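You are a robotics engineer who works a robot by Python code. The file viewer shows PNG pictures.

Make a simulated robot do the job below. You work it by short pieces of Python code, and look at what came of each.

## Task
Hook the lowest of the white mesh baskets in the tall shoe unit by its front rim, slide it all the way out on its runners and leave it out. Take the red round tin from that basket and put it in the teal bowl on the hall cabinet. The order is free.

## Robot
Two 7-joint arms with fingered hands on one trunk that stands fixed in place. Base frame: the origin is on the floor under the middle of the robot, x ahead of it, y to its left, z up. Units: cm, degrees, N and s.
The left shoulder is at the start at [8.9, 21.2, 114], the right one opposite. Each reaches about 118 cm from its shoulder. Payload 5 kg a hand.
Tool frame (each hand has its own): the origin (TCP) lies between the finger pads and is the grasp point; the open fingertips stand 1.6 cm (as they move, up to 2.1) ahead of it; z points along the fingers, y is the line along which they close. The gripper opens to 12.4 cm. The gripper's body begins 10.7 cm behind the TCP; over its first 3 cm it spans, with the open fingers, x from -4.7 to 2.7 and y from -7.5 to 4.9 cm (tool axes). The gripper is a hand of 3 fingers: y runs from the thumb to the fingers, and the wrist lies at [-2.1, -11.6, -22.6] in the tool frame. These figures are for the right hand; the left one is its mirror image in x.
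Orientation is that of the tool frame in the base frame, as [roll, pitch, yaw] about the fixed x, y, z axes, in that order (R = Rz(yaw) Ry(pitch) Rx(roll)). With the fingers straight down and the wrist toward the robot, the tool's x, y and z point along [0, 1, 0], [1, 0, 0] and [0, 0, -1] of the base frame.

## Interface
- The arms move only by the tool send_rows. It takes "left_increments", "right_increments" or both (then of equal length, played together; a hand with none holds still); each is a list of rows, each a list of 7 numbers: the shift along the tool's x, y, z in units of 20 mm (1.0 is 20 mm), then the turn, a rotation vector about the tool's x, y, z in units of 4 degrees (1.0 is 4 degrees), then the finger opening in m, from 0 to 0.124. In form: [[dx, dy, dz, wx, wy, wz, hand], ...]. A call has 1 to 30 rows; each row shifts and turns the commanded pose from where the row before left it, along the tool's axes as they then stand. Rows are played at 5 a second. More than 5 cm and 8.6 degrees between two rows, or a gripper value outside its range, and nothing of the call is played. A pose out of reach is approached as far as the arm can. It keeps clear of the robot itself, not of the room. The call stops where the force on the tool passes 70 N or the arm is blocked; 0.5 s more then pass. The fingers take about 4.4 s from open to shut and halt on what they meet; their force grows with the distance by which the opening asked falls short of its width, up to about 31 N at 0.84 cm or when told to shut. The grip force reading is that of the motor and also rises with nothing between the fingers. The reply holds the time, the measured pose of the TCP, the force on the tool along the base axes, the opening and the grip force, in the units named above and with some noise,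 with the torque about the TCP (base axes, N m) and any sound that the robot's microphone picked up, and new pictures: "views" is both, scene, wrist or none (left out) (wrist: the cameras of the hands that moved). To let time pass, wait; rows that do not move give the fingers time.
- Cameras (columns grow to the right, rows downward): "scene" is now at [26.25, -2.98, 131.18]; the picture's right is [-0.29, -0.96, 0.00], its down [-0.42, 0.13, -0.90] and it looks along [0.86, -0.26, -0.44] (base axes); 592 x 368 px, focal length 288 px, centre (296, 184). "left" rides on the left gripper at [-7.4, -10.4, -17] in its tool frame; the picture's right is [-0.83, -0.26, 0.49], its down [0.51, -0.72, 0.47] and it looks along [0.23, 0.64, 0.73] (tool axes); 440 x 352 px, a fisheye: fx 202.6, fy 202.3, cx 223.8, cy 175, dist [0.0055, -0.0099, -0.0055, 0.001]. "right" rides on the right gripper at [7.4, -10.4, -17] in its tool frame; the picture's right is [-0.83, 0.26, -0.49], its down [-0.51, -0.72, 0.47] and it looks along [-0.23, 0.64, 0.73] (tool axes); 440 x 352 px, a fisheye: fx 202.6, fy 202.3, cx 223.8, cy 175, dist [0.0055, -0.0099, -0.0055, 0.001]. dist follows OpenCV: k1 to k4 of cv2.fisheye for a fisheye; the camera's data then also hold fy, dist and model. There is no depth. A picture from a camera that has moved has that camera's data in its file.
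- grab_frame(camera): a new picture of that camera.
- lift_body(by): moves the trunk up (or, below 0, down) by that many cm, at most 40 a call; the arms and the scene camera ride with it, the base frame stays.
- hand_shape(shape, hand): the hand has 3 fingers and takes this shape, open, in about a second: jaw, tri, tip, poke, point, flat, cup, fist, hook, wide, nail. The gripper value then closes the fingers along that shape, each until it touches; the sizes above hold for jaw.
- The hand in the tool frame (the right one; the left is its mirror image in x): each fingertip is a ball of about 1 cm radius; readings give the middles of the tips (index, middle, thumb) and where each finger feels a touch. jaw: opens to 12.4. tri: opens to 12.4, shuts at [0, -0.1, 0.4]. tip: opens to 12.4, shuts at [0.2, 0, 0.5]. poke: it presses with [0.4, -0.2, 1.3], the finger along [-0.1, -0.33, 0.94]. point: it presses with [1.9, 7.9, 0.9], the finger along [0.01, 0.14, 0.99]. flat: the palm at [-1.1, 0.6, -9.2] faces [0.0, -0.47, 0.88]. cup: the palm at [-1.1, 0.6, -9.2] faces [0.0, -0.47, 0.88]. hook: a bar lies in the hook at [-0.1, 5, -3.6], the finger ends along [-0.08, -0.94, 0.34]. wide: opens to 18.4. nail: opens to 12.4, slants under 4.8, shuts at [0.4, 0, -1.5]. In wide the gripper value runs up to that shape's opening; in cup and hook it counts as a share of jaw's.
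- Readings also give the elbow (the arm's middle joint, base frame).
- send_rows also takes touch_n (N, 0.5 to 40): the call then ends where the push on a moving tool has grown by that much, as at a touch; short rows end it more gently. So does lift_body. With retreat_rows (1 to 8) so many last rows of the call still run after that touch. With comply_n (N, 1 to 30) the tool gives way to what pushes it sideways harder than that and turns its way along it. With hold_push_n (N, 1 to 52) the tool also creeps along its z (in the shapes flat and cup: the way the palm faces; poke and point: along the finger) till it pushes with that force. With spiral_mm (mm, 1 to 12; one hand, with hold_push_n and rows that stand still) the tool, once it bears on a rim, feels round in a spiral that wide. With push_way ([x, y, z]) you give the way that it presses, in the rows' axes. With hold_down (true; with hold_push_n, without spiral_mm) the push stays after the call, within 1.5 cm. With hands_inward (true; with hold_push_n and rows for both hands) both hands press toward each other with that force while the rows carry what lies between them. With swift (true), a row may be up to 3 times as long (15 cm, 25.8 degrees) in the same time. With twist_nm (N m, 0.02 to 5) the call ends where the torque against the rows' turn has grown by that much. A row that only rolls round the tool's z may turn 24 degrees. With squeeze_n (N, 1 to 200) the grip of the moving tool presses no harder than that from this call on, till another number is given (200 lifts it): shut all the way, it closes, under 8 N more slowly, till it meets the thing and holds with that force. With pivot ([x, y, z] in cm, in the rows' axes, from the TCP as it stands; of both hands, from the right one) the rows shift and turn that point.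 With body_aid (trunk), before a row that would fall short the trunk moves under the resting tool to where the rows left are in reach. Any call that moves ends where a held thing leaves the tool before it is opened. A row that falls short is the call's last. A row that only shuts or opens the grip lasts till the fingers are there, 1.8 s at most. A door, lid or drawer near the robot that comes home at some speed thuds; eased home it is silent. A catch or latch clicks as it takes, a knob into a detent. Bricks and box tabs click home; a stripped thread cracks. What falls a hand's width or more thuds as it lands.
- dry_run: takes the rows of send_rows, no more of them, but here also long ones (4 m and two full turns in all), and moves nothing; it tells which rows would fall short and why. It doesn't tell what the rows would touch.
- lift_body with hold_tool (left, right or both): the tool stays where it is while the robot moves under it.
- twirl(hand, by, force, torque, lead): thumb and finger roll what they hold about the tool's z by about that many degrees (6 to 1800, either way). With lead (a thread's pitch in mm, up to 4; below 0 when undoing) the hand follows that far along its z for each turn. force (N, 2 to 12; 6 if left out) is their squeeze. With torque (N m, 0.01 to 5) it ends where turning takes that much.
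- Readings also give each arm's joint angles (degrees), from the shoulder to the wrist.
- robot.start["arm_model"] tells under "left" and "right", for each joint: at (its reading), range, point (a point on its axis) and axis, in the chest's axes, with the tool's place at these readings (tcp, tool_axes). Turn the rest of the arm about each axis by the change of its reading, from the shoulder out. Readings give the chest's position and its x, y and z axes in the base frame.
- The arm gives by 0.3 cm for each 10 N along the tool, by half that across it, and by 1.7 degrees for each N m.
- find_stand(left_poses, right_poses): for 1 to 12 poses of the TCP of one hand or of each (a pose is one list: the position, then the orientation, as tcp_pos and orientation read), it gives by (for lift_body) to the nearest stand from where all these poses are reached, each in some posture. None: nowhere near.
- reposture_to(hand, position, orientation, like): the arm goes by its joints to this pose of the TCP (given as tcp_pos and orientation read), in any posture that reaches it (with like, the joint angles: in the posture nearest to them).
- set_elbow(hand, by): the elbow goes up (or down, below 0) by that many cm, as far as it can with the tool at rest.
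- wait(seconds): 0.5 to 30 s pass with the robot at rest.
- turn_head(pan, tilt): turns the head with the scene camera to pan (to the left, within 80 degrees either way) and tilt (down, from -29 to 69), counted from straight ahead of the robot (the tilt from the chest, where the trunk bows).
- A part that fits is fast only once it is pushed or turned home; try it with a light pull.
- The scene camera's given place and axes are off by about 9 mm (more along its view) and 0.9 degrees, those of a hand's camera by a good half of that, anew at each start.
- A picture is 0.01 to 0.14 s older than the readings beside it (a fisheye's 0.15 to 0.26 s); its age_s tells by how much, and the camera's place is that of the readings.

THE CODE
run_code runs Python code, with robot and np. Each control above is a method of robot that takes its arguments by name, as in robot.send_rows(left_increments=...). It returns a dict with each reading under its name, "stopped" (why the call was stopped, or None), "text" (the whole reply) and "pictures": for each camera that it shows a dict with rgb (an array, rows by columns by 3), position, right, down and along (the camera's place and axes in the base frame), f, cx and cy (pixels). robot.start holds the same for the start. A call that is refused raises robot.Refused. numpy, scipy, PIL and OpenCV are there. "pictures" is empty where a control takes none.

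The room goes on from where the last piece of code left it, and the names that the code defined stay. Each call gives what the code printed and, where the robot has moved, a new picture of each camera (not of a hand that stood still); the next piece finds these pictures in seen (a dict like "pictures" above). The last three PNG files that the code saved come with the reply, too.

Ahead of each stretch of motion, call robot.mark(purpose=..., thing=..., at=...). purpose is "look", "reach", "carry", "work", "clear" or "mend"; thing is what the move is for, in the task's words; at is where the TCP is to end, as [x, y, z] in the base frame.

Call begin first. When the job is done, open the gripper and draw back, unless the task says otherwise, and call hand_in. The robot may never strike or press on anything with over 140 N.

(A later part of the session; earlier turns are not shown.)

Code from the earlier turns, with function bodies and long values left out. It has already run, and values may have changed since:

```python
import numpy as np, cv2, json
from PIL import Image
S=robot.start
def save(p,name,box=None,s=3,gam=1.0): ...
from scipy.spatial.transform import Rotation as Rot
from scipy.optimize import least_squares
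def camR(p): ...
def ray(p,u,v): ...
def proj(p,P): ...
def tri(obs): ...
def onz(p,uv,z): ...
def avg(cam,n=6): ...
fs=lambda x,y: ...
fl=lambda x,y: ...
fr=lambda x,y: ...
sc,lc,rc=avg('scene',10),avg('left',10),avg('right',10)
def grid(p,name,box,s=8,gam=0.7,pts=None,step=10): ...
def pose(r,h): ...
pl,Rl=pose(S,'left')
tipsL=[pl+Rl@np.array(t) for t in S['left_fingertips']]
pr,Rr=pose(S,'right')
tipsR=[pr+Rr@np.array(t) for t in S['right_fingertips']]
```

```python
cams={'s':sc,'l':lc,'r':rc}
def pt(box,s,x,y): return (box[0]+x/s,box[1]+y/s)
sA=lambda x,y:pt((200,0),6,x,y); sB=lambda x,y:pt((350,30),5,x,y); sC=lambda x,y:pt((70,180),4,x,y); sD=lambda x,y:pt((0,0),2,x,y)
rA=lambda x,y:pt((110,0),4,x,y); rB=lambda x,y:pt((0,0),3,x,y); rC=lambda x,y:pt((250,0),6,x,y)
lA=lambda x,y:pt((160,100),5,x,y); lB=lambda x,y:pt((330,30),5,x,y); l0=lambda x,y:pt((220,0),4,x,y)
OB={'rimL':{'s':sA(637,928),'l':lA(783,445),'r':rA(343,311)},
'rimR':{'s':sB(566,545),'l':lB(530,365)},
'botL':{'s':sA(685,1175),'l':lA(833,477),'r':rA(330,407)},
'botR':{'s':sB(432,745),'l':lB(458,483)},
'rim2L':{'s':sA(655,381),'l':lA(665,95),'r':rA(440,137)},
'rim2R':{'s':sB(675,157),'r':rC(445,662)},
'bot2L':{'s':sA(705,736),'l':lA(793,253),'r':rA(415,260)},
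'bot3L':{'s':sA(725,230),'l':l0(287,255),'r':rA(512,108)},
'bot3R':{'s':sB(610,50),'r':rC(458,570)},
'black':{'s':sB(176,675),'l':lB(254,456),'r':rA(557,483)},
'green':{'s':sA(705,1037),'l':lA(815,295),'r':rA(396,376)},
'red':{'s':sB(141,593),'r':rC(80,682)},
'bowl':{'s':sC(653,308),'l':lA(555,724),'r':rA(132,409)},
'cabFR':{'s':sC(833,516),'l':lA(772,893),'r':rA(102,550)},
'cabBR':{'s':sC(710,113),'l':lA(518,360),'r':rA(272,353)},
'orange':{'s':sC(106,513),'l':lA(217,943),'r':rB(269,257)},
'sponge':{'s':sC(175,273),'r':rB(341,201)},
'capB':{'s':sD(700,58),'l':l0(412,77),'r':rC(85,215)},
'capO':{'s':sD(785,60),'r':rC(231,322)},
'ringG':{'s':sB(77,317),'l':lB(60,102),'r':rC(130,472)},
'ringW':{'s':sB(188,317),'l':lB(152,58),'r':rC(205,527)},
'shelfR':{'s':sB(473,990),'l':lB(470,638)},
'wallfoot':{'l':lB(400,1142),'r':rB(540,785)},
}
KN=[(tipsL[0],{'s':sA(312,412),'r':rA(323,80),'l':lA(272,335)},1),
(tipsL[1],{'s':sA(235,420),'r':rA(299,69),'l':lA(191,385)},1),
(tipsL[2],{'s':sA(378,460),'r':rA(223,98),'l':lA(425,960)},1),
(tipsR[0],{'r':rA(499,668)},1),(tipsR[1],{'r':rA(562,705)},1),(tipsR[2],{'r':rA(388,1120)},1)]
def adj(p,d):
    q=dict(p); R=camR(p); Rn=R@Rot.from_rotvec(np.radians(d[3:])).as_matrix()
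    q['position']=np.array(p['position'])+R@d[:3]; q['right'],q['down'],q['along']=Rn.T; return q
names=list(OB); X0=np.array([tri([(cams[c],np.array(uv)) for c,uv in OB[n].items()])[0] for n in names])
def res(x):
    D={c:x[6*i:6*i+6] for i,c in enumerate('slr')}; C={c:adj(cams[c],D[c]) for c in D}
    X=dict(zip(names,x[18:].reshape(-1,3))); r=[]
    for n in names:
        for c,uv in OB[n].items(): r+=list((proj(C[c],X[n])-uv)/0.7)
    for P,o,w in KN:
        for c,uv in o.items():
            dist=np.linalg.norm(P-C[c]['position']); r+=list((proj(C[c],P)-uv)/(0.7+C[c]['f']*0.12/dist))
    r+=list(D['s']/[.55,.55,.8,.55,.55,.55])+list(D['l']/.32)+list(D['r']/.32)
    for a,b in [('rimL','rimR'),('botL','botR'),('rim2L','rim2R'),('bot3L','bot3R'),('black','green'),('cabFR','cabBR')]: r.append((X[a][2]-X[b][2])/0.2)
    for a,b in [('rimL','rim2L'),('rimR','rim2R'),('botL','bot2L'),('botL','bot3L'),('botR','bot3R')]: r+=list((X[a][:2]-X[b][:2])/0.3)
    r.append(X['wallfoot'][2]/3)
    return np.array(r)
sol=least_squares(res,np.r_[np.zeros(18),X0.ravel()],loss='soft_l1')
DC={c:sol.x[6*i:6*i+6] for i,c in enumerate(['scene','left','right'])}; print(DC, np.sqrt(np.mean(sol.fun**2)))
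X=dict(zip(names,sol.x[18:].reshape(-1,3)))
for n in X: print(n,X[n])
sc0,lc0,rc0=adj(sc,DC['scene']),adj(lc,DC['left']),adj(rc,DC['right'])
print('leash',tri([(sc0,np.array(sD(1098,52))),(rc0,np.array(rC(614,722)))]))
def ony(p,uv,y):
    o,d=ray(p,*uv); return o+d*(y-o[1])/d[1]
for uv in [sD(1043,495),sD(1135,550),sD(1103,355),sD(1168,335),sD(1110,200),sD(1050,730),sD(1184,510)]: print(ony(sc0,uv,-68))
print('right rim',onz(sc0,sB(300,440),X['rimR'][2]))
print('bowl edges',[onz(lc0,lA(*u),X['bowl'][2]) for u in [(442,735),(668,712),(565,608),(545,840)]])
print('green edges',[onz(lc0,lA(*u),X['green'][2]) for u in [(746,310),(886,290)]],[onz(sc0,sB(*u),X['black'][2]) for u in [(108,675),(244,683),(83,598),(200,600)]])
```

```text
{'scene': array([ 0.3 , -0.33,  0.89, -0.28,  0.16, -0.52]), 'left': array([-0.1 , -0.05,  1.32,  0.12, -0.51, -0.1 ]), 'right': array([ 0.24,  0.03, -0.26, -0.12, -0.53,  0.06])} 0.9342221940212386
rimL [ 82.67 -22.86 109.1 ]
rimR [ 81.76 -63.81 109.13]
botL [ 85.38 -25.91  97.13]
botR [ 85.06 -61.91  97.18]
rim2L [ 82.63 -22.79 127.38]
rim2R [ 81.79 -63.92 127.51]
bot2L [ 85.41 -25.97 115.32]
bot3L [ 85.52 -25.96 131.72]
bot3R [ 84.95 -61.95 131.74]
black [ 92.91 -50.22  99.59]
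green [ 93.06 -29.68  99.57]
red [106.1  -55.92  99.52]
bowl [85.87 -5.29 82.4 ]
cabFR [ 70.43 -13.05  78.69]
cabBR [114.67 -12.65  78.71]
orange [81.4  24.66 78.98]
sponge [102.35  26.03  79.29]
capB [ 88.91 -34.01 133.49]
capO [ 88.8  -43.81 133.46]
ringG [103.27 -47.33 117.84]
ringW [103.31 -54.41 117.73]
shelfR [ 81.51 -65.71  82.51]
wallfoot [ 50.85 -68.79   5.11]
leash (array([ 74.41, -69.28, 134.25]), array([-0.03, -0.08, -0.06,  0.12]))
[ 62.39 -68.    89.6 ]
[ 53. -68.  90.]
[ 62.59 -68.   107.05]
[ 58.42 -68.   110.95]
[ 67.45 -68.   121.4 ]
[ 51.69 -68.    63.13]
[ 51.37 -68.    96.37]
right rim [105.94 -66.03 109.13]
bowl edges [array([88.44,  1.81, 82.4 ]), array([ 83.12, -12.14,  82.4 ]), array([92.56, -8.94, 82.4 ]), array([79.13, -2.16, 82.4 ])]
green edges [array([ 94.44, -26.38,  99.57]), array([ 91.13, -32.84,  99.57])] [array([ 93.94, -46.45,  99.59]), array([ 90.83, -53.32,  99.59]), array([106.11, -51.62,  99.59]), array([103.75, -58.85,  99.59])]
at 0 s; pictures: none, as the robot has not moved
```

```python
for uv in [rB(540,1040),rB(598,885),rB(540,785),rB(580,675),rB(415,590),rB(370,597)]: print(onz(rc0,uv,0))
for uv in [rB(870,740),rB(940,795),rB(950,660),rB(880,930),rB(835,1015),rB(735,970),rB(770,820)]:
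    print('ray',ray(rc0,*uv)[1],ony(rc0,uv,-80),ony(rc0,uv,-95))
def Rt(theta,yaw=0,roll=0):
    t=np.radians(theta)
    R=np.array([[0,1,0],[np.cos(t),0,np.sin(t)],[np.sin(t),0,-np.cos(t)]]).T
    return Rot.from_euler('z',yaw,degrees=True).as_matrix()@Rot.from_euler('x',roll,degrees=True).as_matrix()@R
def rows_from(poses,p0,R0):
    rows=[];p,R=np.array(p0,float),R0
    for q,Q,w in poses:
        d=R.T@(q-p)/2; rv=np.degrees(Rot.from_matrix(R.T@Q).as_rotvec())/4
        rows.append([*map(float,d),*map(float,rv),float(w)]); p,R=np.array(q,float),Q
    return rows
def line(p0,R0,p1,R1,n,w0,w1=None,ease=False):
    w1=w0 if w1 is None else w1; rv=Rot.from_matrix(R0.T@R1).as_rotvec(); out=[]
    for i in range(1,n+1):
        s=i/n
        if ease: s=0.5-0.5*np.cos(np.pi*s)
        out.append((np.array(p0)+(np.array(p1)-p0)*s,R0@Rot.from_rotvec(rv*s).as_matrix(),w0+(w1-w0)*s))
    return out
eul=lambda R:list(map(float,Rot.from_matrix(R).as_euler('xyz',degrees=True)))
for th in (50,60,70):
    R=Rt(th); bar=np.array([82.2,-43.3,109.1]); tcp=bar-R@np.array([-0.1,5,-3.6])
    ps=line(pr,Rr,tcp,R,15,0.124)+line(tcp,R,tcp-[34,0,0],R,15,0.124)
    d=robot.dry_run(right_increments=rows_from(ps,pr,Rr)); print(th,tcp,d['text'])
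print(d.keys())
for yaw,th in [(-45,0),(-45,20),(-20,15),(-70,10)]:
    R=Rt(th,yaw); t=np.array([78,-56,98.7])
    ps=line(pl,Rl,np.array([66,-35,122.]),R,10,0.124)+line(np.array([66,-35,122.]),R,t,R,10,0.124)
    d=robot.dry_run(left_increments=rows_from(ps,pl,Rl)); print(yaw,th,d['text'])
```

```text
[ -9.61 -91.5    0.  ]
[ 33.93 -92.47   0.  ]
[ 52.16 -69.86   0.  ]
[ 83.97 -68.97   0.  ]
[ 82.27 -20.62   0.  ]
[ 74.23 -11.75   0.  ]
ray [ 0.4  -0.63 -0.66] [ 48.96 -80.    97.17] [ 58.47 -95.    81.53]
ray [ 0.32 -0.74 -0.59] [ 40.01 -80.   108.26] [ 46.62 -95.    96.22]
ray [ 0.52 -0.67 -0.53] [ 55.45 -80.   108.75] [ 67.07 -95.    96.87]
ray [ 0.11 -0.73 -0.67] [ 26.59 -80.   102.87] [ 28.84 -95.    89.07]
ray [-0.04 -0.71 -0.71] [ 17.37 -80.    99.35] [ 16.63 -95.    84.42]
ray [ 0.01 -0.58 -0.81] [ 20.6 -80.   81.1] [ 20.9  -95.    60.23]
ray [ 0.26 -0.56 -0.79] [ 41.12 -80.    80.62] [ 48.08 -95.    59.6 ]
50 [ 81.74 -43.2  102.96] right hand would fall short: row 26, 27, 28, 29, 30 (row 26: joint 4 at its end (1 is at the shoulder); short by 2.4 cm and 0.0 degrees; the last pose is in reach with the trunk moved by 15.0 cm; with body_aid the robot looks for a place from which the rows are in reach)
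right fingertips at the last pose, as now bent (base frame): [[52.4, -42.1, 108.1], [52.6, -44.6, 108.2], [43.1, -43.1, 97.3]]
60 [ 82.82 -43.2  102.97] right hand would fall short: row 12, 13, 14, 15, 21, 22, 23, 24, 25, 26, 27, 28, 29, 30 (row 12: joint 5 at its end (1 is at the shoulder); short by 1.7 cm and 2.0 degrees; the last pose is in reach with the trunk moved by 15.0 cm; with body_aid the robot looks for a place from which the rows are in reach)
right fingertips at the last pose, as now bent (base frame): [[52.7, -42.1, 109.0], [52.8, -44.6, 109.0], [45.4, -43.1, 96.7]]
70 [ 83.87 -43.2  103.17] right hand would fall short: row 11, 12, 13, 14, 15, 20, 21, 22, 23, 24, 25, 26, 27, 28, 29, 30 (row 11: joint 1, 5 at its end (1 is at the shoulder); short by 1.1 cm and 2.0 degrees; the last pose is in reach with the trunk moved by 10.0 cm; with body_aid the robot looks for a place from which the rows are in reach)
right fingertips at the last pose, as now bent (base frame): [[52.6, -42.1, 109.7], [52.7, -44.6, 109.7], [47.5, -43.1, 96.3]]
dict_keys(['stopped', 'text', 'right hand would fall short', 'right fingertips at the last pose, as now bent (base frame)', 'pictures'])
-45 0 left hand would fall short: row 18, 19, 20 (row 18: joint 2 at its end (1 is at the shoulder); short by 1.1 cm and 0.0 degrees; no clear posture reaches the last pose from here; it does with the tool turned by [-21.0, -21.0, 0.0] degrees about the base axes; with body_aid the robot looks for a place from which the rows are in reach)
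left fingertips at the last pose, as now bent (base frame): [[82.4, -61.6, 98.3], [84.2, -59.9, 98.2], [72.9, -50.9, 98.5]]
-45 20 every row is in reach
left fingertips at the last pose, as now bent (base frame): [[82.3, -61.5, 100.8], [84.1, -59.8, 100.7], [73.4, -51.3, 96.1]]
-20 15 left hand would fall short: row 19, 20 (row 19: joint 2 at its end (1 is at the shoulder); short by 2.6 cm and 0.0 degrees; no clear posture reaches the last pose from here; it does with the tool turned by [-13.0, -6.0, -3.0] degrees about the base axes; with body_aid the robot looks for a place from which the rows are in reach)
left fingertips at the last pose, as now bent (base frame): [[84.3, -59.2, 100.1], [85.1, -56.8, 100.0], [71.5, -53.6, 96.6]]
-70 10 left hand would fall short: row 16, 17, 18, 19, 20 (row 16: joint 7 at its end (1 is at the shoulder); short by 2.8 cm and 0.0 degrees; no clear posture reaches the last pose from here; it does with the tool turned by [-6.0, -13.0, 2.0] degrees about the base axes; with body_aid the robot looks for a place from which the rows are in reach)
left fingertips at the last pose, as now bent (base frame): [[79.6, -62.9, 99.5], [82.0, -62.1, 99.4], [75.6, -49.3, 97.2]]
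at 0 s; pictures: scene
```

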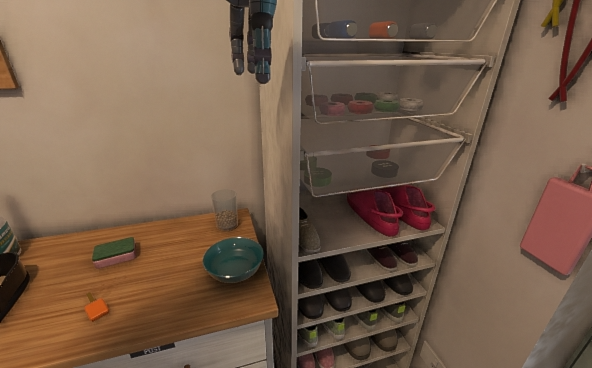

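```python
AM=S['arm_model']
def chest(r): return np.array(r['chest position'],float),np.array(r['chest axes'],float).T
CH0=chest(S)
def rodr(a,t):
    K=np.array([[0,-a[2],a[1]],[a[2],0,-a[0]],[-a[1],a[0],0]]); return np.eye(3)+np.sin(t)*K+(1-np.cos(t))*K@K
MM={h:dict(at=np.array(AM[h]['at']),pt=np.array(AM[h]['point']),ax=np.array([np.array(a)/np.linalg.norm(a) for a in AM[h]['axis']]),tcp=np.array(AM[h]['tcp']),R=np.array(AM[h]['tool_axes']).T,rg=np.array(AM[h]['range'])) for h in AM}
def fk(h,q,CH=None):
    c,C=CH or CH0; m=MM[h]; R=C.copy(); t=c.copy(); pts=[];axs=[]
    for i in range(7):
        pts.append(R@m['pt'][i]+t); axs.append(R@m['ax'][i])
        Q=rodr(m['ax'][i],np.radians(q[i]-m['at'][i])); t=t+R@(m['pt'][i]-Q@m['pt'][i]); R=R@Q
    return R@m['tcp']+t,R@m['R'],np.array(pts),np.array(axs)
def ik(h,p,R,q0,CH=None,it=60,mg=2):
    q=np.array(q0,float); rg=MM[h]['rg']
    for _ in range(it):
        t,Q,pts,axs=fk(h,q,CH); e=np.r_[p-t,30*Rot.from_matrix(R@Q.T).as_rotvec()]
        if np.linalg.norm(e)<0.02: break
        J=np.vstack([np.cross(axs,t-pts).T,30*axs.T]); act=np.ones(7)
        for k in range(3):
            Ja=J*act; dq=np.degrees(Ja.T@np.linalg.solve(Ja@Ja.T+4*np.eye(6),e))
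            bad=((q<=rg[:,0]+mg+1e-6)&(dq<0))|((q>=rg[:,1]-mg-1e-6)&(dq>0))
            if not bad.any(): break
            act[bad]=0
        dq*=min(1,15/(abs(dq).max()+1e-9)); q=np.clip(q+dq,rg[:,0]+mg,rg[:,1]-mg)
    return q,np.linalg.norm(e),pts
qL0,qR0=np.array(S['left_joint angles']),np.array(S['right_joint angles'])
print(fk('left',qL0)[:3]);print(fk('right',qR0)[:3])
def follow(h,ps,q,CH=None):
    out=[]
    for p,R,w in ps:
        q,e,pts=ik(h,p,R,q,CH); out.append((q,e,pts))
    return out
print('LEFT at tin')
for yaw in (-30,-45,-60,-75,-90):
  for th,ro in [(0,0),(5,0),(10,0),(0,-10),(5,-10)]:
    R=Rt(th,yaw,ro); t=np.array([80,-56,98.7]); m=np.array([70,-40,120.])
    o=follow('left',line(pl,Rl,m,R,6,0)+line(m,R,t,R,6,0),qL0)[-1]
    print(yaw,th,ro,o[0].round(0),round(o[1],1),o[2][3])
print('RIGHT pull')
for th in (40,50,60):
  for y,yaw in [(-43.3,0),(-48,0),(-43.3,10),(-48,10)]:
    R=Rt(th,yaw); tcp=np.array([82.2,y,109.1])-R@np.array([-0.1,5,-3.6])
    o=follow('right',line(pr,Rr,tcp,R,10,0)+line(tcp,R,tcp-[32,0,0],R,16,0),qR0)
    print(th,y,yaw,o[9][0].round(0),o[9][2][3],o[-1][0].round(0),o[-1][2][3],np.array([a[1] for a in o[-6:]]).round(1))
```

```text
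(array([ 76.39, -11.26, 126.96]), array([[-0.,  1., -0.],
       [ 1.,  0., -0.],
       [-0., -0., -1.]]), array([[  8.9 ,  12.76, 113.97],
       [  8.9 ,  21.14, 113.97],
       [ 21.54,  24.88, 119.63],
       [ 51.6 ,  30.21, 133.88],
       [ 57.93,  18.47, 139.78],
       [ 64.81,  -9.1 , 149.51],
       [ 68.12,  -9.1 , 145.12]]))
(array([ 30.  , -41.09, 128.02]), array([[ 0.,  1.,  0.],
       [ 1., -0.,  0.],
       [ 0.,  0., -1.]]), array([[  8.9 , -12.83, 113.97],
       [  8.89, -21.2 , 113.97],
       [  2.85, -34.08, 115.88],
       [ -9.56, -64.45, 123.49],
       [ -0.6 , -59.43, 133.84],
       [ 18.39, -43.24, 150.55],
       [ 21.7 , -43.25, 146.17]]))
LEFT at tin
-30 0 0 [ 127.  -21.  -88.   49. -115.   62. -130.] 7.5 [ 51.5    0.73 122.34]
-30 5 0 [ 125.  -21.  -85.   49. -123.   61. -128.] 7.3 [ 51.72   0.7  121.05]
-30 10 0 [ 132.  -21.  -99.   52. -116.   53. -119.] 6.8 [ 52.28   0.66 114.5 ]
-30 0 -10 [ 126.  -21.  -86.   46. -110.   57. -130.] 5.8 [ 51.77   0.7  120.78]
-30 5 -10 [ 124.  -21.  -83.   48. -119.   56. -128.] 5.2 [ 51.89   0.68 119.84]
-45 0 0 [ 127.  -21.  -87.   46. -107.   56. -149.] 6.7 [ 51.65   0.71 121.5 ]
-45 5 0 [ 133.  -21. -101.   49.  -97.   45. -143.] 6.0 [ 52.24   0.65 115.78]
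-45 10 0 [ 124.  -21.  -84.   48. -118.   51. -145.] 4.3 [ 51.88   0.69 119.98]
-45 0 -10 [ 126.  -21.  -86.   43.  -98.   52. -152.] 5.4 [ 51.84   0.7  120.28]
-45 5 -10 [ 125.  -21.  -85.   44. -103.   49. -150.] 4.1 [ 51.92   0.69 119.69]
-60 0 0 [ 126.  -21.  -85.   43.  -98.   52. -170.] 6.6 [ 51.87   0.67 120.  ]
-60 5 0 [ 125.  -21.  -84.   44.  -99.   49. -170.] 5.0 [ 51.94   0.67 119.52]
-60 10 0 [ 124.  -21.  -83.   45. -102.   46. -170.] 3.5 [ 52.05   0.66 118.51]
-60 0 -10 [ 130.  -21.  -96.   41.  -77.   46. -170.] 6.7 [ 52.27   0.67 115.22]
-60 5 -10 [ 124.  -21.  -83.   42.  -92.   48. -170.] 5.0 [ 52.05   0.66 118.53]
-75 0 0 [ 127.  -21.  -86.   48. -101.   50. -170.] 10.0 [ 51.75   0.68 120.85]
-75 5 0 [ 127.  -20.  -88.   49. -100.   45. -170.] 9.3 [ 52.08   1.46 121.06]
-75 10 0 [ 126.  -18.  -87.   51. -101.   41. -170.] 8.2 [ 52.62   2.48 120.42]
-75 0 -10 [ 123.  -20.  -80.   45.  -99.   54. -170.] 11.9 [ 52.52   1.67 118.38]
-75 5 -10 [ 122.  -19.  -79.   48. -100.   50. -170.] 10.7 [ 53.     2.62 117.67]
-90 0 0 [ 129.  -16.  -90.   56. -102.   44. -170.] 16.5 [ 52.73   4.13 123.52]
-90 5 0 [ 128.  -15.  -91.   58. -103.   39. -170.] 15.4 [ 53.14   4.96 123.08]
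-90 10 0 [ 127.  -14.  -91.   60. -103.   35. -170.] 14.3 [ 53.51   5.75 122.59]
-90 0 -10 [ 125.  -14.  -83.   52.  -98.   50. -170.] 20.2 [ 54.03   6.09 120.21]
-90 5 -10 [ 123.  -13.  -83.   54.  -99.   46. -170.] 19.3 [ 54.43   7.07 119.52]
RIGHT pull
40 -43.3 0 [  89.   80.  -53.  117. -156.   39. -115.] [ 19.3  -67.81 109.36] [ 105.  124.  -81.  142. -162.   11. -101.] [-13.69 -62.77 121.95] [0.9 2.1 3.2 4.2 5.2 6.1]
40 -48 0 [  93.   84.  -59.  114. -154.   33. -116.] [ 17.03 -68.41 111.35] [ 109.  127.  -84.  142. -162.   12. -103.] [-16.19 -61.5  120.94] [0.  0.  0.3 1.2 2.1 2.9]
40 -43.3 10 [  93.   82.  -58.  113. -143.   25. -128.] [ 17.89 -68.23 110.88] [ 105.  126.  -81.  142. -162.    4. -104.] [-14.66 -62.15 122.37] [0.  0.  0.2 1.1 2.  2.8]
40 -48 10 [  97.   85.  -63.  109. -135.   19. -136.] [ 16.12 -68.6  112.17] [ 107.  128.  -83.  141. -159.    4. -109.] [-16.83 -60.91 121.93] [0. 0. 0. 0. 0. 0.]
50 -43.3 0 [  51.   60.   -7.  117. -162.   39. -134.] [ 19.64 -62.61  92.25] [ -21.   48.   61.  142. -124.   21. -161.] [-14.29 -58.76  95.17] [0.8 2.  3.1 4.1 5.  5.9]
50 -48 0 [  49.   69.   -8.  114. -162.   32. -127.] [ 17.01 -65.56  97.59] [ -27.   47.   66.  142. -130.   19. -153.] [-16.65 -58.54  97.98] [0.  0.  0.1 1.1 1.9 2.7]
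50 -43.3 10 [  59.   76.  -24.  113. -162.   21. -119.] [ 17.41 -67.31 103.78] [ -43.   53.   73.  142. -127.    6. -152.] [-16.31 -61.39 106.77] [0.  0.  0.  0.9 1.8 2.6]
50 -48 10 [  57.   80.  -23.  109. -162.   14. -116.] [ 15.7  -68.12 106.57] [ -47.   51.   76.  141. -133.    5. -146.] [-18.12 -60.48 108.52] [0. 0. 0. 0. 0. 0.]
60 -43.3 0 [  48.   42.    5.  116. -162.   32. -154.] [ 20.97 -53.34  80.46] [ -15.   42.   51.  142. -147.   10. -149.] [-14.66 -55.53  90.12] [0.  0.9 2.  3.  3.9 4.8]
60 -48 0 [  45.   50.    4.  112. -162.   26. -146.] [ 18.42 -58.28  85.05] [ -18.   42.   56.  142. -146.   12. -148.] [-16.24 -55.24  91.35] [0.  0.  0.  0.1 1.  1.8]
60 -43.3 10 [  47.   60.   -5.  112. -162.   17. -135.] [ 17.84 -62.67  91.55] [ -27.   48.   58.  142. -154.    2. -136.] [-16.19 -58.67  97.57] [0.  0.  0.  0.1 0.9 1.7]
60 -48 10 [  44.   66.   -4.  108. -162.   11. -131.] [ 16.16 -64.64  94.93] [ -32.   47.   62.  140. -154.    0. -133.] [-17.65 -58.59  99.84] [0. 0. 0. 0. 0. 0.]
at 0 s; pictures: none, as the robot has not moved
```

```python
print('LEFT pull')
for th in (40,50,60):
  for y,yaw in [(-33,0),(-33,-15),(-38,0),(-38,-10),(-38,-20),(-43,-10),(-43,-20)]:
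    R=Rt(th,yaw); tcp=np.array([82.3,y,109.1])-R@np.array([0.1,5,-3.6])
    ps=line(pl,Rl,tcp-[10,0,-4],R,8,0.124)+line(tcp-[10,0,-4],R,tcp,R,2,0.124)+line(tcp,R,tcp-[32,0,0],R,16,0.124)
    o=follow('left',ps,qL0)
    d=robot.dry_run(left_increments=rows_from(ps,pl,Rl))
    print(th,y,yaw,o[9][0].round(0),o[9][2][3].round(0),o[-1][0].round(0),o[-1][2][3].round(0),np.array([a[1] for a in o[9::4]]).round(1)); print('    ',d['text'].split('\n')[0][:250])
print('RIGHT tin -> bowl')
for yaw1,yaw2 in [(0,0),(-20,-20),(-20,-45)]:
    t=np.array([79,-56,98.7]);R=Rt(0,yaw1);R2=Rt(0,yaw2);b=np.array([85.9,-5.3,81.5])
    W=[(pr,Rr),(np.array([70,-54,118.]),R),(t,R),(np.array([70,-50,116.]),R),(np.array([70,-10,116.]),R2),(b+[0,0,12],R2),(b,R2)]
    ps=sum([line(*W[i],*W[i+1],5,0.1) for i in range(6)],[])
    o=follow('right',ps,qR0)
    for i in range(4,30,5): print(o[i][0].round(0),round(o[i][1],1),o[i][2][3].round(0),o[i][2][5].round(0))
    print(robot.dry_run(right_increments=rows_from(ps,pr,Rr))['text'])
```

```text
0.  0.  0.  2.2]
     left hand would fall short: row 26 (row 26: joint 2, 6 at its end (1 is at the shoulder); short by 1.1 cm and 0.0 degrees; the last pose is in reach with the trunk moved by -5.0 cm; with body_aid the robot looks for a place from which the rows are in
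40 -38 -10 [ 136.   -8. -104.   86. -156.   78.  -78.] [ 55.  11. 123.] [ 142.  -19.  -98.  115. -145.  113.  -61.] [ 51.   2. 128.] [0. 0. 0. 0. 0.]
     every row is in reach
40 -38 -20 [ 133.   -2. -101.   90. -161.   68.  -83.] [ 56.  16. 121.] [ 135.  -13.  -96.  120. -156.  108.  -72.] [ 54.   7. 123.] [0. 0. 0. 0. 0.]
     every row is in reach
40 -43 -10 [ 136.  -14. -104.   78. -154.   76.  -78.] [ 54.   6. 123.] [ 134.  -21.  -95.  109. -153.  113.  -71.] [ 52.   1. 121.] [0.  0.  0.  0.  1.3]
     every row is in reach
40 -43 -20 [ 133.   -8. -102.   83. -159.   67.  -83.] [ 55.  11. 121.] [ 136.  -18.  -96.  113. -155.  105.  -71.] [ 52.   3. 123.] [0. 0. 0. 0. 0.]
     every row is in reach
50 -33 0 [ 137.   -9. -111.   88. -161.   90.  -68.] [ 55.  10. 124.] [ 157.  -21. -107.  118. -133.  113.  -43.] [ 46.   1. 137.] [0.  0.  0.  0.  2.5]
     left hand would fall short: row 26 (row 26: joint 2, 6 at its end (1 is at the shoulder); short by 1.9 cm and 0.0 degrees; another posture of the arm reaches the last pose; with body_aid the robot looks for a place from which the rows are in reach)
50 -33 -15 [ 148.   -6. -122.   95. -162.   72.  -55.] [ 53.  13. 132.] [ 152.  -17. -108.  125. -149.  111.  -48.] [ 49.   4. 135.] [0. 0. 0. 0. 0.]
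     every row is in reach
50 -38 0 [ 137.  -15. -111.   80. -159.   88.  -69.] [ 53.   6. 124.] [ 150.  -21. -104.  113. -140.  113.  -52.] [ 48.   1. 133.] [0.  0.  0.  0.7 4.2]
     left hand would fall short: row 24, 25, 26 (row 24: joint 2, 6 at its end (1 is at the shoulder); short by 1.6 cm and 0.0 degrees; another posture of the arm reaches the last pose; with body_aid the robot looks for a place from which the rows are in 
50 -38 -10 [ 140.  -11. -114.   86. -162.   79.  -66.] [ 54.   9. 126.] [ 147.  -21. -105.  116. -149.  113.  -55.] [ 49.   1. 131.] [0. 0. 0. 0. 1.]
     every row is in reach
50 -38 -20 [ 150.  -11. -125.   90. -162.   66.  -52.] [ 51.   9. 133.] [ 157.  -21. -110.  120. -149.  102.  -47.] [ 46.   1. 137.] [0. 0. 0. 0. 0.]
     every row is in reach
50 -43 -10 [ 137.  -16. -112.   78. -162.   78.  -69.] [ 53.   5. 124.] [ 135.  -21. -100.  110. -162.  113.  -69.] [ 52.   1. 122.] [0.  0.  0.  0.  2.4]
     left hand would fall short: row 26 (row 26: joint 2, 6 at its end (1 is at the shoulder); short by 1.2 cm and 1.0 degrees; another posture of the arm reaches the last pose; with body_aid the robot looks for a place from which the rows are in reach)
50 -43 -20 [ 145.  -15. -120.   83. -162.   66.  -59.] [ 52.   6. 129.] [ 142.  -21. -104.  113. -160.  107.  -63.] [ 50.   1. 127.] [0. 0. 0. 0. 0.]
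     every row is in reach
60 -33 0 [ 143.  -14. -122.   86. -162.   92.  -56.] [ 53.   7. 127.] [ 159.  -21. -111.  120. -139.  113.  -42.] [ 45.   1. 138.] [0.  0.  0.  1.6 5.1]
     left hand would fall short: row 23, 24, 25, 26 (row 23: joint 2, 6 at its end (1 is at the shoulder); short by 1.7 cm and 0.0 degrees; another posture of the arm reaches the last pose; with body_aid the robot looks for a place from which the rows are
60 -33 -15 [ 156.  -18. -138.   93. -162.   76.  -35.] [ 48.   4. 136.] [ 156.  -21. -115.  124. -153.  113.  -42.] [ 46.   1. 136.] [0.  0.  0.  0.  0.9]
     every row is in reach
60 -38 0 [ 140.  -19. -120.   79. -162.   90.  -60.] [ 52.   3. 125.] [ 151.  -21. -108.  114. -148.  113.  -52.] [ 48.   1. 133.] [0.  0.  0.  2.7 6.4]
     left hand would fall short: row 22, 23, 24, 25, 26 (row 22: joint 2, 6 at its end (1 is at the shoulder); short by 2.0 cm and 0.0 degrees; another posture of the arm reaches the last pose; with body_aid the robot looks for a place from which the rows
60 -38 -10 [ 147.  -18. -128.   84. -162.   81.  -49.] [ 51.   3. 130.] [ 148.  -21. -110.  116. -157.  113.  -54.] [ 49.   1. 131.] [0.  0.  0.  0.  3.1]
     left hand would fall short: row 25, 26 (row 25: joint 2, 6 at its end (1 is at the shoulder); short by 1.1 cm and 0.0 degrees; another posture of the arm reaches the last pose; with body_aid the robot looks for a place from which the rows are in reac
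60 -38 -20 [ 156.  -21. -137.   88. -162.   70.  -35.] [ 47.   2. 135.] [ 150.  -21. -112.  119. -162.  111.  -51.] [ 49.   1. 132.] [0.9 0.  0.  0.  0.5]
     every row is in reach
60 -43 -10 [ 144.  -21. -124.   78. -162.   79.  -55.] [ 50.   1. 127.] [ 142.  -21. -105.  112. -162.  113.  -62.] [ 50.   1. 127.] [0.8 0.4 0.9 2.2 4.5]
     left hand would fall short: row 23, 24, 25, 26 (row 23: joint 2, 5 at its end (1 is at the shoulder); short by 2.1 cm and 0.0 degrees; another posture of the arm reaches the last pose; with body_aid the robot looks for a place from which the rows are
60 -43 -20 [ 151.  -21. -131.   82. -162.   69.  -45.] [ 49.   1. 132.] [ 147.  -21. -109.  114. -162.  106.  -56.] [ 49.   1. 130.] [1.7 1.  0.7 1.2 2.8]
     left hand would fall short: row 26 (row 26: joint 2, 5 at its end (1 is at the shoulder); short by 2.1 cm and 0.0 degrees; another posture of the arm reaches the last pose; with body_aid the robot looks for a place from which the rows are in reach)
RIGHT tin -> bowl
[  25.  114.   20.   97.  -75.   61. -163.] 0.0 [ 15. -64. 134.] [ 58. -56. 141.]
[  -0.  117.   21.   91.  -78.   39. -163.] 0.0 [ 25. -63. 131.] [ 67. -58. 121.]
[  24.  116.   19.  102.  -77.   58. -157.] 0.0 [ 16. -64. 135.] [ 58. -52. 139.]
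[   2.  145.   49.  114.  -84.   58. -109.] 0.0 [ 32. -46. 148.] [ 58. -12. 139.]
[ -55.  145.   91.   97. -122.   74. -113.] 0.8 [ 50. -46. 115.] [ 74.  -8. 116.]
[ -64.  145.   88.   96. -132.   68. -110.] 1.1 [ 50. -46. 108.] [ 74.  -9. 104.]
right hand would fall short: row 22, 23, 24, 25, 26, 27, 28, 29, 30 (row 22: the arm would meet the other arm; short by 3.4 cm and 0.0 degrees; another posture of the arm reaches the last pose; with body_aid the robot looks for a place from which the rows are in reach)
right fingertips at the last pose, as now bent (base frame): [[92.9, -4.2, 81.2], [93.0, -6.7, 81.1], [78.6, -5.1, 81.3]]
[  25.  118.   18.  101.  -85.   64. -137.] 0.0 [ 16. -63. 137.] [ 58. -52. 141.]
[   1.  121.   19.   95.  -94.   44. -129.] 0.0 [ 26. -62. 134.] [ 67. -54. 121.]
[  24.  120.   18.  106.  -87.   62. -130.] 0.0 [ 16. -62. 138.] [ 58. -48. 139.]
[ -6. 145.  61. 113. -90.  78. -89.] 0.0 [ 36. -46. 144.] [ 58.  -8. 139.]
[ -59.  145.   95.   98. -127.   89.  -95.] 5.3 [ 50. -46. 120.] [ 74.  -9. 116.]
[ -64.  145.   88.   99. -135.   78.  -91.] 3.8 [ 50. -46. 108.] [ 72.  -8. 104.]
right hand would fall short: row 23, 24, 25, 26, 27, 28, 29, 30 (row 23: the arm would meet the other arm; short by 4.7 cm and 0.0 degrees; another posture of the arm reaches the last pose; with body_aid the robot looks for a place from which the rows are in reach)
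right fingertips at the last pose, as now bent (base frame): [[92.8, -6.7, 81.2], [92.0, -9.0, 81.1], [79.0, -2.6, 81.3]]
[  25.  118.   18.  101.  -85.   64. -137.] 0.0 [ 16. -63. 137.] [ 58. -52. 141.]
[   1.  121.   19.   95.  -94.   44. -129.] 0.0 [ 26. -62. 134.] [ 67. -54. 121.]
[  24.  120.   18.  106.  -87.   62. -130.] 0.0 [ 16. -62. 138.] [ 58. -48. 139.]
[ -31.  145.   90.  109. -100.  113.  -68.] 0.7 [ 46. -46. 132.] [ 60.  -4. 138.]
[ -58.  145.   94.   96. -124.  102.  -71.] 10.4 [ 50. -46. 120.] [ 74.  -9. 116.]
[ -64.  145.   88.  100. -132.   89.  -70.] 7.5 [ 50. -46. 109.] [ 72.  -7. 105.]
right hand would fall short: row 20, 21, 22, 23, 24, 25, 26, 27, 28, 29, 30 (row 20: the arm would meet the other arm; short by 2.5 cm and 2.0 degrees; another posture of the arm reaches the last pose; with body_aid the robot looks for a place from which the rows are in reach)
right fingertips at the last pose, as now bent (base frame): [[91.4, -9.5, 81.2], [89.7, -11.3, 81.1], [80.7, 0.0, 81.3]]
at 0 s; pictures: scene
```

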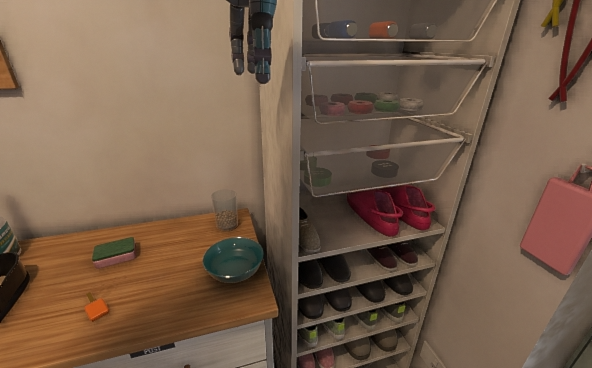

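```python
def ikfix(h,p,R,q0,j,val,CH=None):
    idx=[i for i in range(7) if i!=j]; rg=MM[h]['rg']
    def mk(x):
        q=np.zeros(7); q[idx]=x; q[j]=val; return q
    def f(x):
        t,Q,_,_=fk(h,mk(x),CH); return np.r_[p-t,30*Rot.from_matrix(R@Q.T).as_rotvec()]
    s=least_squares(f,np.clip(np.array(q0,float)[idx],rg[idx,0]+1,rg[idx,1]-1),bounds=(rg[idx,0],rg[idx,1]))
    q=mk(s.x); return q,np.linalg.norm(s.fun),fk(h,q,CH)[2]
def boxd(P,lo,hi): return np.linalg.norm(np.maximum(0,np.maximum(np.array(lo)-P,P-np.array(hi))),axis=-1)
OBS={'basket':([52,-64.5,97],[85,-22,109.7]),'unit':([81,-68,0],[115,-19.5,190]),'wall':([50,-95,0],[115,-67.5,240]),'cab':([70,-13,0],[115,120,78.7])}
def armpts(pts): return np.vstack([np.linspace(pts[i],pts[i+1],12) for i in range(1,6)])
def clr(pts):
    A=armpts(pts); d={k:round(float(boxd(A,*b).min()),1) for k,b in OBS.items()}; d['head']=round(float(np.linalg.norm(A-[19,0,133],axis=1).min()),1); return d
b=np.array([85.9,-5.3,81.5])
for yaw in (15,0,-20):
    print('yaw',yaw); q=np.array([150,20,-60,90,-100,40,-100.])
    for q2 in (30,20,10,0,-10):
        best=None
        for q5 in (-100,80):
            o=ikfix('right',b,Rt(0,yaw),[150,q2,-100,90,q5,40*(1 if q5<0 else -1),-100 if q5<0 else 80],1,q2)
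            print(o[0].round(0),round(o[1],1),o[2][3].round(0),clr(o[2]))
```

```text
yaw 15
[ 138.   30. -123.   94. -116.   42. -113.] 0.0 [ 51. -43. 123.] {'basket': 1.2, 'unit': 9.7, 'wall': 25.0, 'cab': 21.0, 'head': 30.2}
[ 138.   30. -123.   94.   64.  -42.   67.] 0.0 [ 51. -43. 123.] {'basket': 1.2, 'unit': 9.7, 'wall': 25.0, 'cab': 21.0, 'head': 30.2}
[ 149.   20. -143.   94. -112.   27. -102.] 0.0 [ 51. -36. 131.] {'basket': 4.8, 'unit': 10.2, 'wall': 32.0, 'cab': 21.0, 'head': 28.8}
[ 149.   20. -143.   94.   68.  -27.   78.] 0.0 [ 51. -36. 131.] {'basket': 4.8, 'unit': 10.2, 'wall': 32.0, 'cab': 21.0, 'head': 28.8}
[ 151.   10. -147.   90. -102.   29. -104.] 4.6 [ 52. -28. 133.] {'basket': 10.6, 'unit': 13.2, 'wall': 39.9, 'cab': 21.3, 'head': 26.9}
[ 151.   10. -147.   90.   78.  -29.   76.] 4.6 [ 52. -28. 133.] {'basket': 10.6, 'unit': 13.2, 'wall': 39.9, 'cab': 21.3, 'head': 26.9}
[ 151.    0. -147.   84.  -93.   38. -106.] 11.4 [ 53. -19. 133.] {'basket': 17.7, 'unit': 18.9, 'wall': 48.0, 'cab': 21.4, 'head': 24.5}
[ 151.    0. -147.   84.   87.  -38.   74.] 11.4 [ 53. -19. 133.] {'basket': 17.7, 'unit': 18.9, 'wall': 48.0, 'cab': 21.4, 'head': 24.5}
[ 151.  -10. -147.   81.  -92.   47. -100.] 18.6 [ 52. -11. 133.] {'basket': 23.5, 'unit': 26.3, 'wall': 54.4, 'cab': 21.0, 'head': 21.5}
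[ 151.  -10. -147.   81.   88.  -47.   80.] 18.6 [ 52. -11. 133.] {'basket': 23.5, 'unit': 26.3, 'wall': 54.4, 'cab': 21.0, 'head': 21.5}
yaw 0
[ 133.   30. -115.   95. -123.   57. -100.] 0.0 [ 52. -42. 119.] {'basket': 1.1, 'unit': 11.6, 'wall': 25.2, 'cab': 21.0, 'head': 30.2}
[ 133.   30. -115.   95.   57.  -57.   80.] 0.0 [ 52. -42. 119.] {'basket': 1.1, 'unit': 11.6, 'wall': 25.2, 'cab': 21.0, 'head': 30.2}
[ 147.   20. -138.   95. -115.   41.  -88.] 0.0 [ 52. -35. 130.] {'basket': 5.9, 'unit': 12.2, 'wall': 32.2, 'cab': 21.0, 'head': 29.0}
[ 147.   20. -138.   95.   65.  -41.   92.] 0.0 [ 52. -35. 130.] {'basket': 5.9, 'unit': 12.2, 'wall': 32.2, 'cab': 21.0, 'head': 29.0}
[ 152.   10. -147.   92. -107.   36.  -85.] 2.6 [ 52. -28. 134.] {'basket': 10.8, 'unit': 14.4, 'wall': 39.9, 'cab': 21.1, 'head': 26.8}
[ 152.   10. -147.   92.   73.  -36.   95.] 2.6 [ 52. -28. 134.] {'basket': 10.8, 'unit': 14.4, 'wall': 39.9, 'cab': 21.1, 'head': 26.8}
[ 151.    0. -147.   86.  -98.   44.  -87.] 9.2 [ 53. -19. 134.] {'basket': 17.7, 'unit': 19.6, 'wall': 48.0, 'cab': 21.0, 'head': 24.4}
[ 151.    0. -147.   86.   82.  -44.   93.] 9.3 [ 53. -19. 134.] {'basket': 17.7, 'unit': 19.6, 'wall': 48.0, 'cab': 21.0, 'head': 24.4}
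[ 151.  -10. -147.   83.  -93.   54.  -84.] 16.4 [ 52. -11. 133.] {'basket': 23.4, 'unit': 26.4, 'wall': 54.4, 'cab': 20.6, 'head': 21.6}
[ 151.  -10. -147.   83.   87.  -54.   96.] 16.4 [ 52. -11. 133.] {'basket': 23.4, 'unit': 26.4, 'wall': 54.4, 'cab': 20.6, 'head': 21.6}
yaw -20
[ 115.   30.  -90.   94. -135.   83.  -92.] 0.5 [ 52. -42. 107.] {'basket': 0.0, 'unit': 13.1, 'wall': 25.5, 'cab': 21.0, 'head': 30.2}
[115.  30. -90.  94.  45. -83.  88.] 0.5 [ 52. -42. 107.] {'basket': 0.0, 'unit': 13.1, 'wall': 25.5, 'cab': 21.0, 'head': 30.2}
[ 142.   20. -130.   93. -115.   60.  -75.] 0.0 [ 53. -35. 127.] {'basket': 6.4, 'unit': 13.7, 'wall': 32.5, 'cab': 21.0, 'head': 29.3}
[ 142.   20. -130.   93.   66.  -60.  105.] 0.0 [ 53. -35. 127.] {'basket': 6.4, 'unit': 13.7, 'wall': 32.5, 'cab': 21.0, 'head': 29.3}
[ 152.   10. -146.   93. -106.   46.  -69.] 0.0 [ 52. -28. 134.] {'basket': 11.2, 'unit': 15.2, 'wall': 40.0, 'cab': 21.0, 'head': 26.8}
[ 152.   10. -146.   93.   75.  -46.  111.] 0.0 [ 52. -28. 134.] {'basket': 11.2, 'unit': 15.2, 'wall': 40.0, 'cab': 21.0, 'head': 26.8}
[ 151.    0. -147.   87.  -96.   52.  -71.] 6.1 [ 53. -19. 133.] {'basket': 17.6, 'unit': 19.7, 'wall': 48.0, 'cab': 20.7, 'head': 24.5}
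[ 151.    0. -147.   87.   84.  -52.  109.] 6.2 [ 53. -19. 133.] {'basket': 17.6, 'unit': 19.7, 'wall': 48.0, 'cab': 20.7, 'head': 24.5}
[ 150.  -10. -147.   80.  -90.   62.  -71.] 13.4 [ 52. -11. 132.] {'basket': 22.6, 'unit': 25.9, 'wall': 54.3, 'cab': 20.1, 'head': 21.9}
[ 150.  -10. -147.   80.   90.  -62.  109.] 13.4 [ 52. -11. 132.] {'basket': 22.6, 'unit': 25.9, 'wall': 54.3, 'cab': 20.1, 'head': 21.9}
at 0 s; pictures: none, as the robot has not moved
```

```python
robot.mark(purpose="reach",thing="front rim of the lowest white mesh basket",at=[81.5,-36,103])
r=robot.hand_shape(shape="hook",hand="left"); print(r['text'])
def cam(c,n=5): return adj(avg(c,n),DC[c])
def tips(r,h):
    p,R=pose(r,h); return np.array([p+R@np.array(t) for t in r[h+'_fingertips']])
s1,l1,r1=cam('scene'),cam('left'),cam('right')
p,R=pose(r,'left'); PT=list(tips(r,'left'))+[p+R@np.array([0.1,5,-3.6])]
grid(s1,'a.png',(190,0,340,110),6,pts=PT); grid(l1,'b.png',(0,0,440,352),3,pts=PT,step=20); grid(r1,'c.png',(150,0,240,50),10,pts=PT)
```

```text
time: 1.6
left_tcp_pos: [76.19, -11.33, 127.04]
left_orientation: [179.2, 0.1, 88.9]
left_force: [-5.5, 0.6, 1.5]
left_ft_torque: [-0.22, -0.4, -0.45]
left_width: 4.0
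left_gripper_force: 0.0
left_shape: hook
left_fingertips: [[-1.27, 4.31, -1.99], [1.39, 4.96, -1.06], [-6.78, 5.54, -5.0]]
left_touch: [-, -, [-8.07, 6.04, -4.86]]
left_joint angles: [147.5, 15.4, -78.2, 85.6, -103.6, 96.2, -112.8]
left_elbow: [51.72, 30.41, 133.78]
right_tcp_pos: [29.85, -41.07, 128.0]
right_orientation: [179.9, 0.0, 90.0]
right_force: [-0.5, 0.0, 0.2]
right_ft_torque: [0.0, 0.0, -0.01]
right_width: 12.35
right_gripper_force: 0.0
right_shape: jaw
right_fingertips: [[1.0, 7.13, 0.34], [-1.62, 7.17, 0.54], [-0.02, -7.1, 0.17]]
right_joint angles: [105.9, 116.2, -11.9, 132.5, -56.8, 93.6, -147.2]
right_elbow: [-9.28, -64.35, 123.54]
trunk travel left (down, up): [-33.2, 23.2]
chest position: [7.11, -0.01, 115.13]
chest axes: [[0.8347, 0.0, -0.5506], [0.0, 1.0, 0.0001], [0.5506, 0.0, 0.8347]]
head pan, tilt: [-16.7, 26.0]
at 2 s; pictures: scene, left, a.png, b.png, c.png
```

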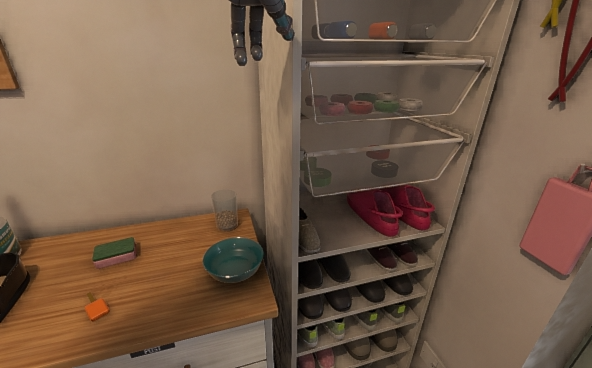

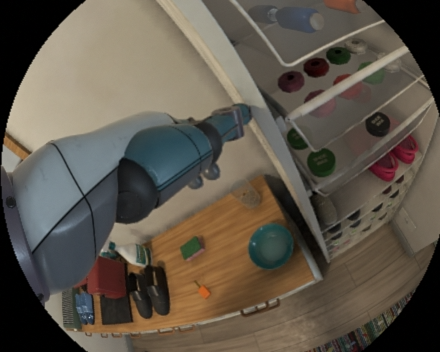

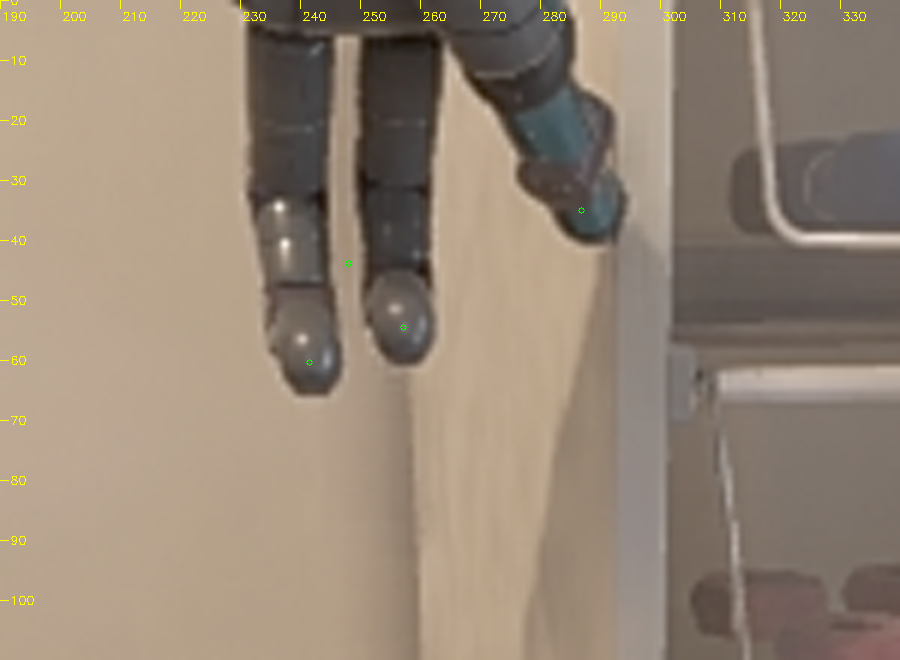

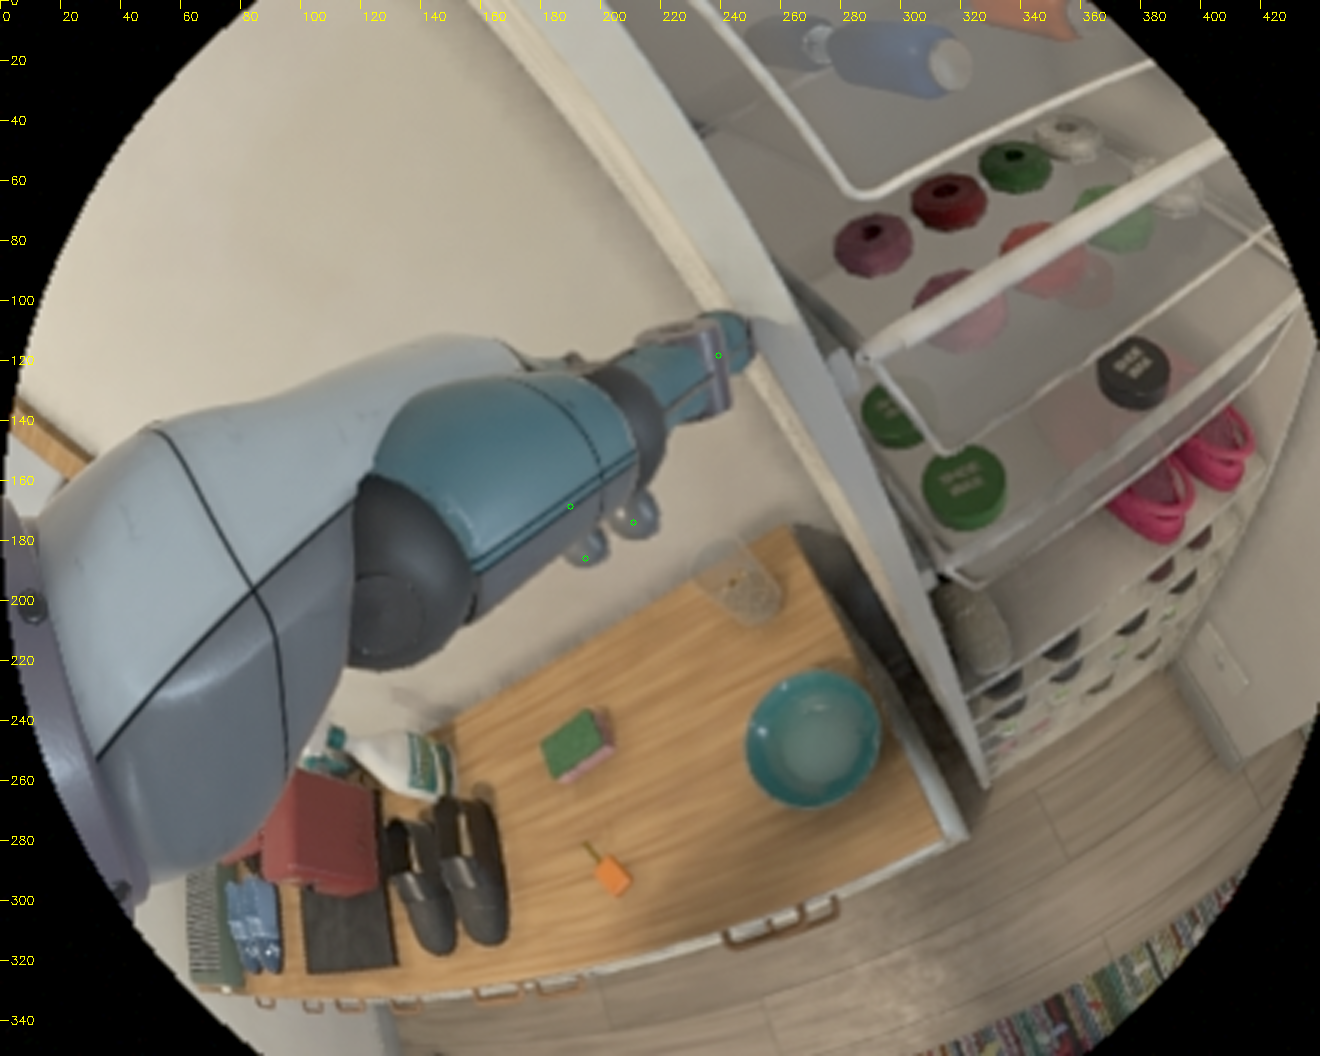

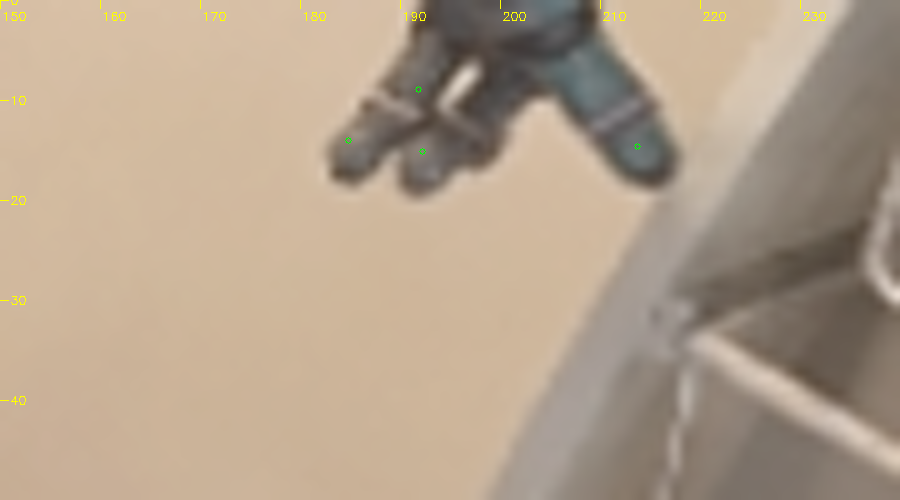

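```python
from scipy.interpolate import BSpline
print('touch',p+R@np.array(r['left_touch'][2]))
def curve(ctrl,vmax=3.5,wmax=7.0,n=None,deg=3):
    # ctrl: (pos,R,width) control poses of a clamped B-spline; eased timing
    R0=ctrl[0][1]; C=np.array([np.r_[c[0],Rot.from_matrix(R0.T@c[1]).as_rotvec(),c[2]] for c in ctrl]); k=min(deg,len(C)-1)
    sp=BSpline(np.r_[[0]*k,np.linspace(0,1,len(C)-k+1),[1]*k],C,k); u=np.linspace(0,1,400); Y=sp(u)
    ds=np.maximum(np.linalg.norm(np.diff(Y[:,:3],axis=0),axis=1)/vmax,np.degrees(np.linalg.norm(np.diff(Y[:,3:6],axis=0),axis=1))/wmax)+1e-9
    s=np.r_[0,np.cumsum(ds)]; n=n or int(np.ceil(s[-1]+2.6))
    v=np.array([min(1,(i+1)/3.,(n-i)/4.) for i in range(n)]); t=np.cumsum(v)/v.sum()*s[-1]
    return [(y[:3],R0@Rot.from_rotvec(y[3:6]).as_matrix(),float(np.clip(y[6],0,0.124))) for y in sp(np.interp(t,s,u))]
IDX=np.array([-1.27,4.31,-1.99])
BAR=np.array([82.6,-38.0,109.1])
def hookpose(dx,dz,th,yaw,w=0.124):
    R=Rt(th,yaw); return (BAR+[dx,0,dz]-R@IDX,R,w)
pre=hookpose(-4,2.2,62,-6)
ps=curve([(pl,Rl,0.124),(pl+[-6,0,0],Rt(8,0),0.124),(pre[0]+[-9,4,5],Rt(52,-6),0.124),pre])
HP=np.array([[-8,7.5,-5.3],[-1.3,9.3,-6],[2.4,9.3,-6],[2.4,8.3,-2],[1.4,5,0]])
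for (p,R,w),o in zip(ps,follow('left',ps,qL0)): print(p,(p+HP@R.T)[:,0].max().round(1),o[0].round(0),round(o[1],1),o[2][3].round(0))
h1=hookpose(1.3,1.5,62,-6);h2=hookpose(1.6,-1.3,50,-8);h3=hookpose(-30,-1.3,50,-12)
full=ps+[h1]+line(*h1[:2],*h2[:2],2,0.124)+line(*h2[:2],*h3[:2],10,0.124)
print(len(full),robot.dry_run(left_increments=rows_from(full,pl,Rl))['text'])
```

```text
touch [ 82.01 -19.5  132.  ]
[ 75.3  -11.5  126.74] 84.4 [ 148.   16.  -78.   88. -104.   97. -110.] 0.0 [ 51.  31. 134.]
[ 73.86 -12.81 125.78] 82.4 [ 148.   16.  -79.   93. -108.   96. -106.] 0.0 [ 51.  31. 134.]
[ 72.67 -15.36 123.93] 80.4 [ 148.   15.  -81.   99. -115.   94.  -99.] 0.0 [ 52.  30. 134.]
[ 72.06 -18.1  121.91] 79.2 [ 148.   13.  -84.  103. -122.   93.  -94.] 0.0 [ 52.  29. 134.]
[ 71.81 -20.86 119.84] 78.4 [ 147.   11.  -87.  106. -129.   93.  -88.] 0.0 [ 53.  27. 133.]
[ 71.86 -23.61 117.75] 77.9 [ 146.    8.  -91.  107. -137.   93.  -84.] 0.0 [ 53.  24. 132.]
[ 72.17 -26.33 115.64] 77.5 [ 145.    4.  -95.  107. -145.   93.  -79.] 0.0 [ 54.  21. 132.]
[ 72.78 -29.   113.52] 77.5 [ 144.    1.  -99.  106. -152.   94.  -75.] 0.0 [ 54.  18. 130.]
[ 73.73 -31.57 111.41] 77.7 [ 143.   -3. -103.  103. -159.   95.  -72.] 0.0 [ 54.  15. 129.]
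[ 75.14 -33.95 109.34] 78.4 [ 145.   -8. -110.   99. -162.   94.  -65.] 0.0 [ 53.  11. 130.]
[ 76.59 -35.51 107.87] 79.4 [ 147.  -12. -116.   95. -162.   92.  -59.] 0.0 [ 52.   8. 131.]
[ 77.79 -36.36 106.97] 80.3 [ 148.  -15. -120.   92. -162.   92.  -56.] 0.0 [ 51.   6. 131.]
[ 78.47 -36.71 106.56] 80.9 [ 148.  -16. -121.   91. -162.   91.  -55.] 0.0 [ 51.   5. 131.]
26 every row is in reach
left fingertips at the last pose, as now bent (base frame): [[52.6, -37.9, 107.8], [54.2, -35.6, 107.7], [50.0, -43.2, 110.7]]
at 2 s; pictures: scene
```

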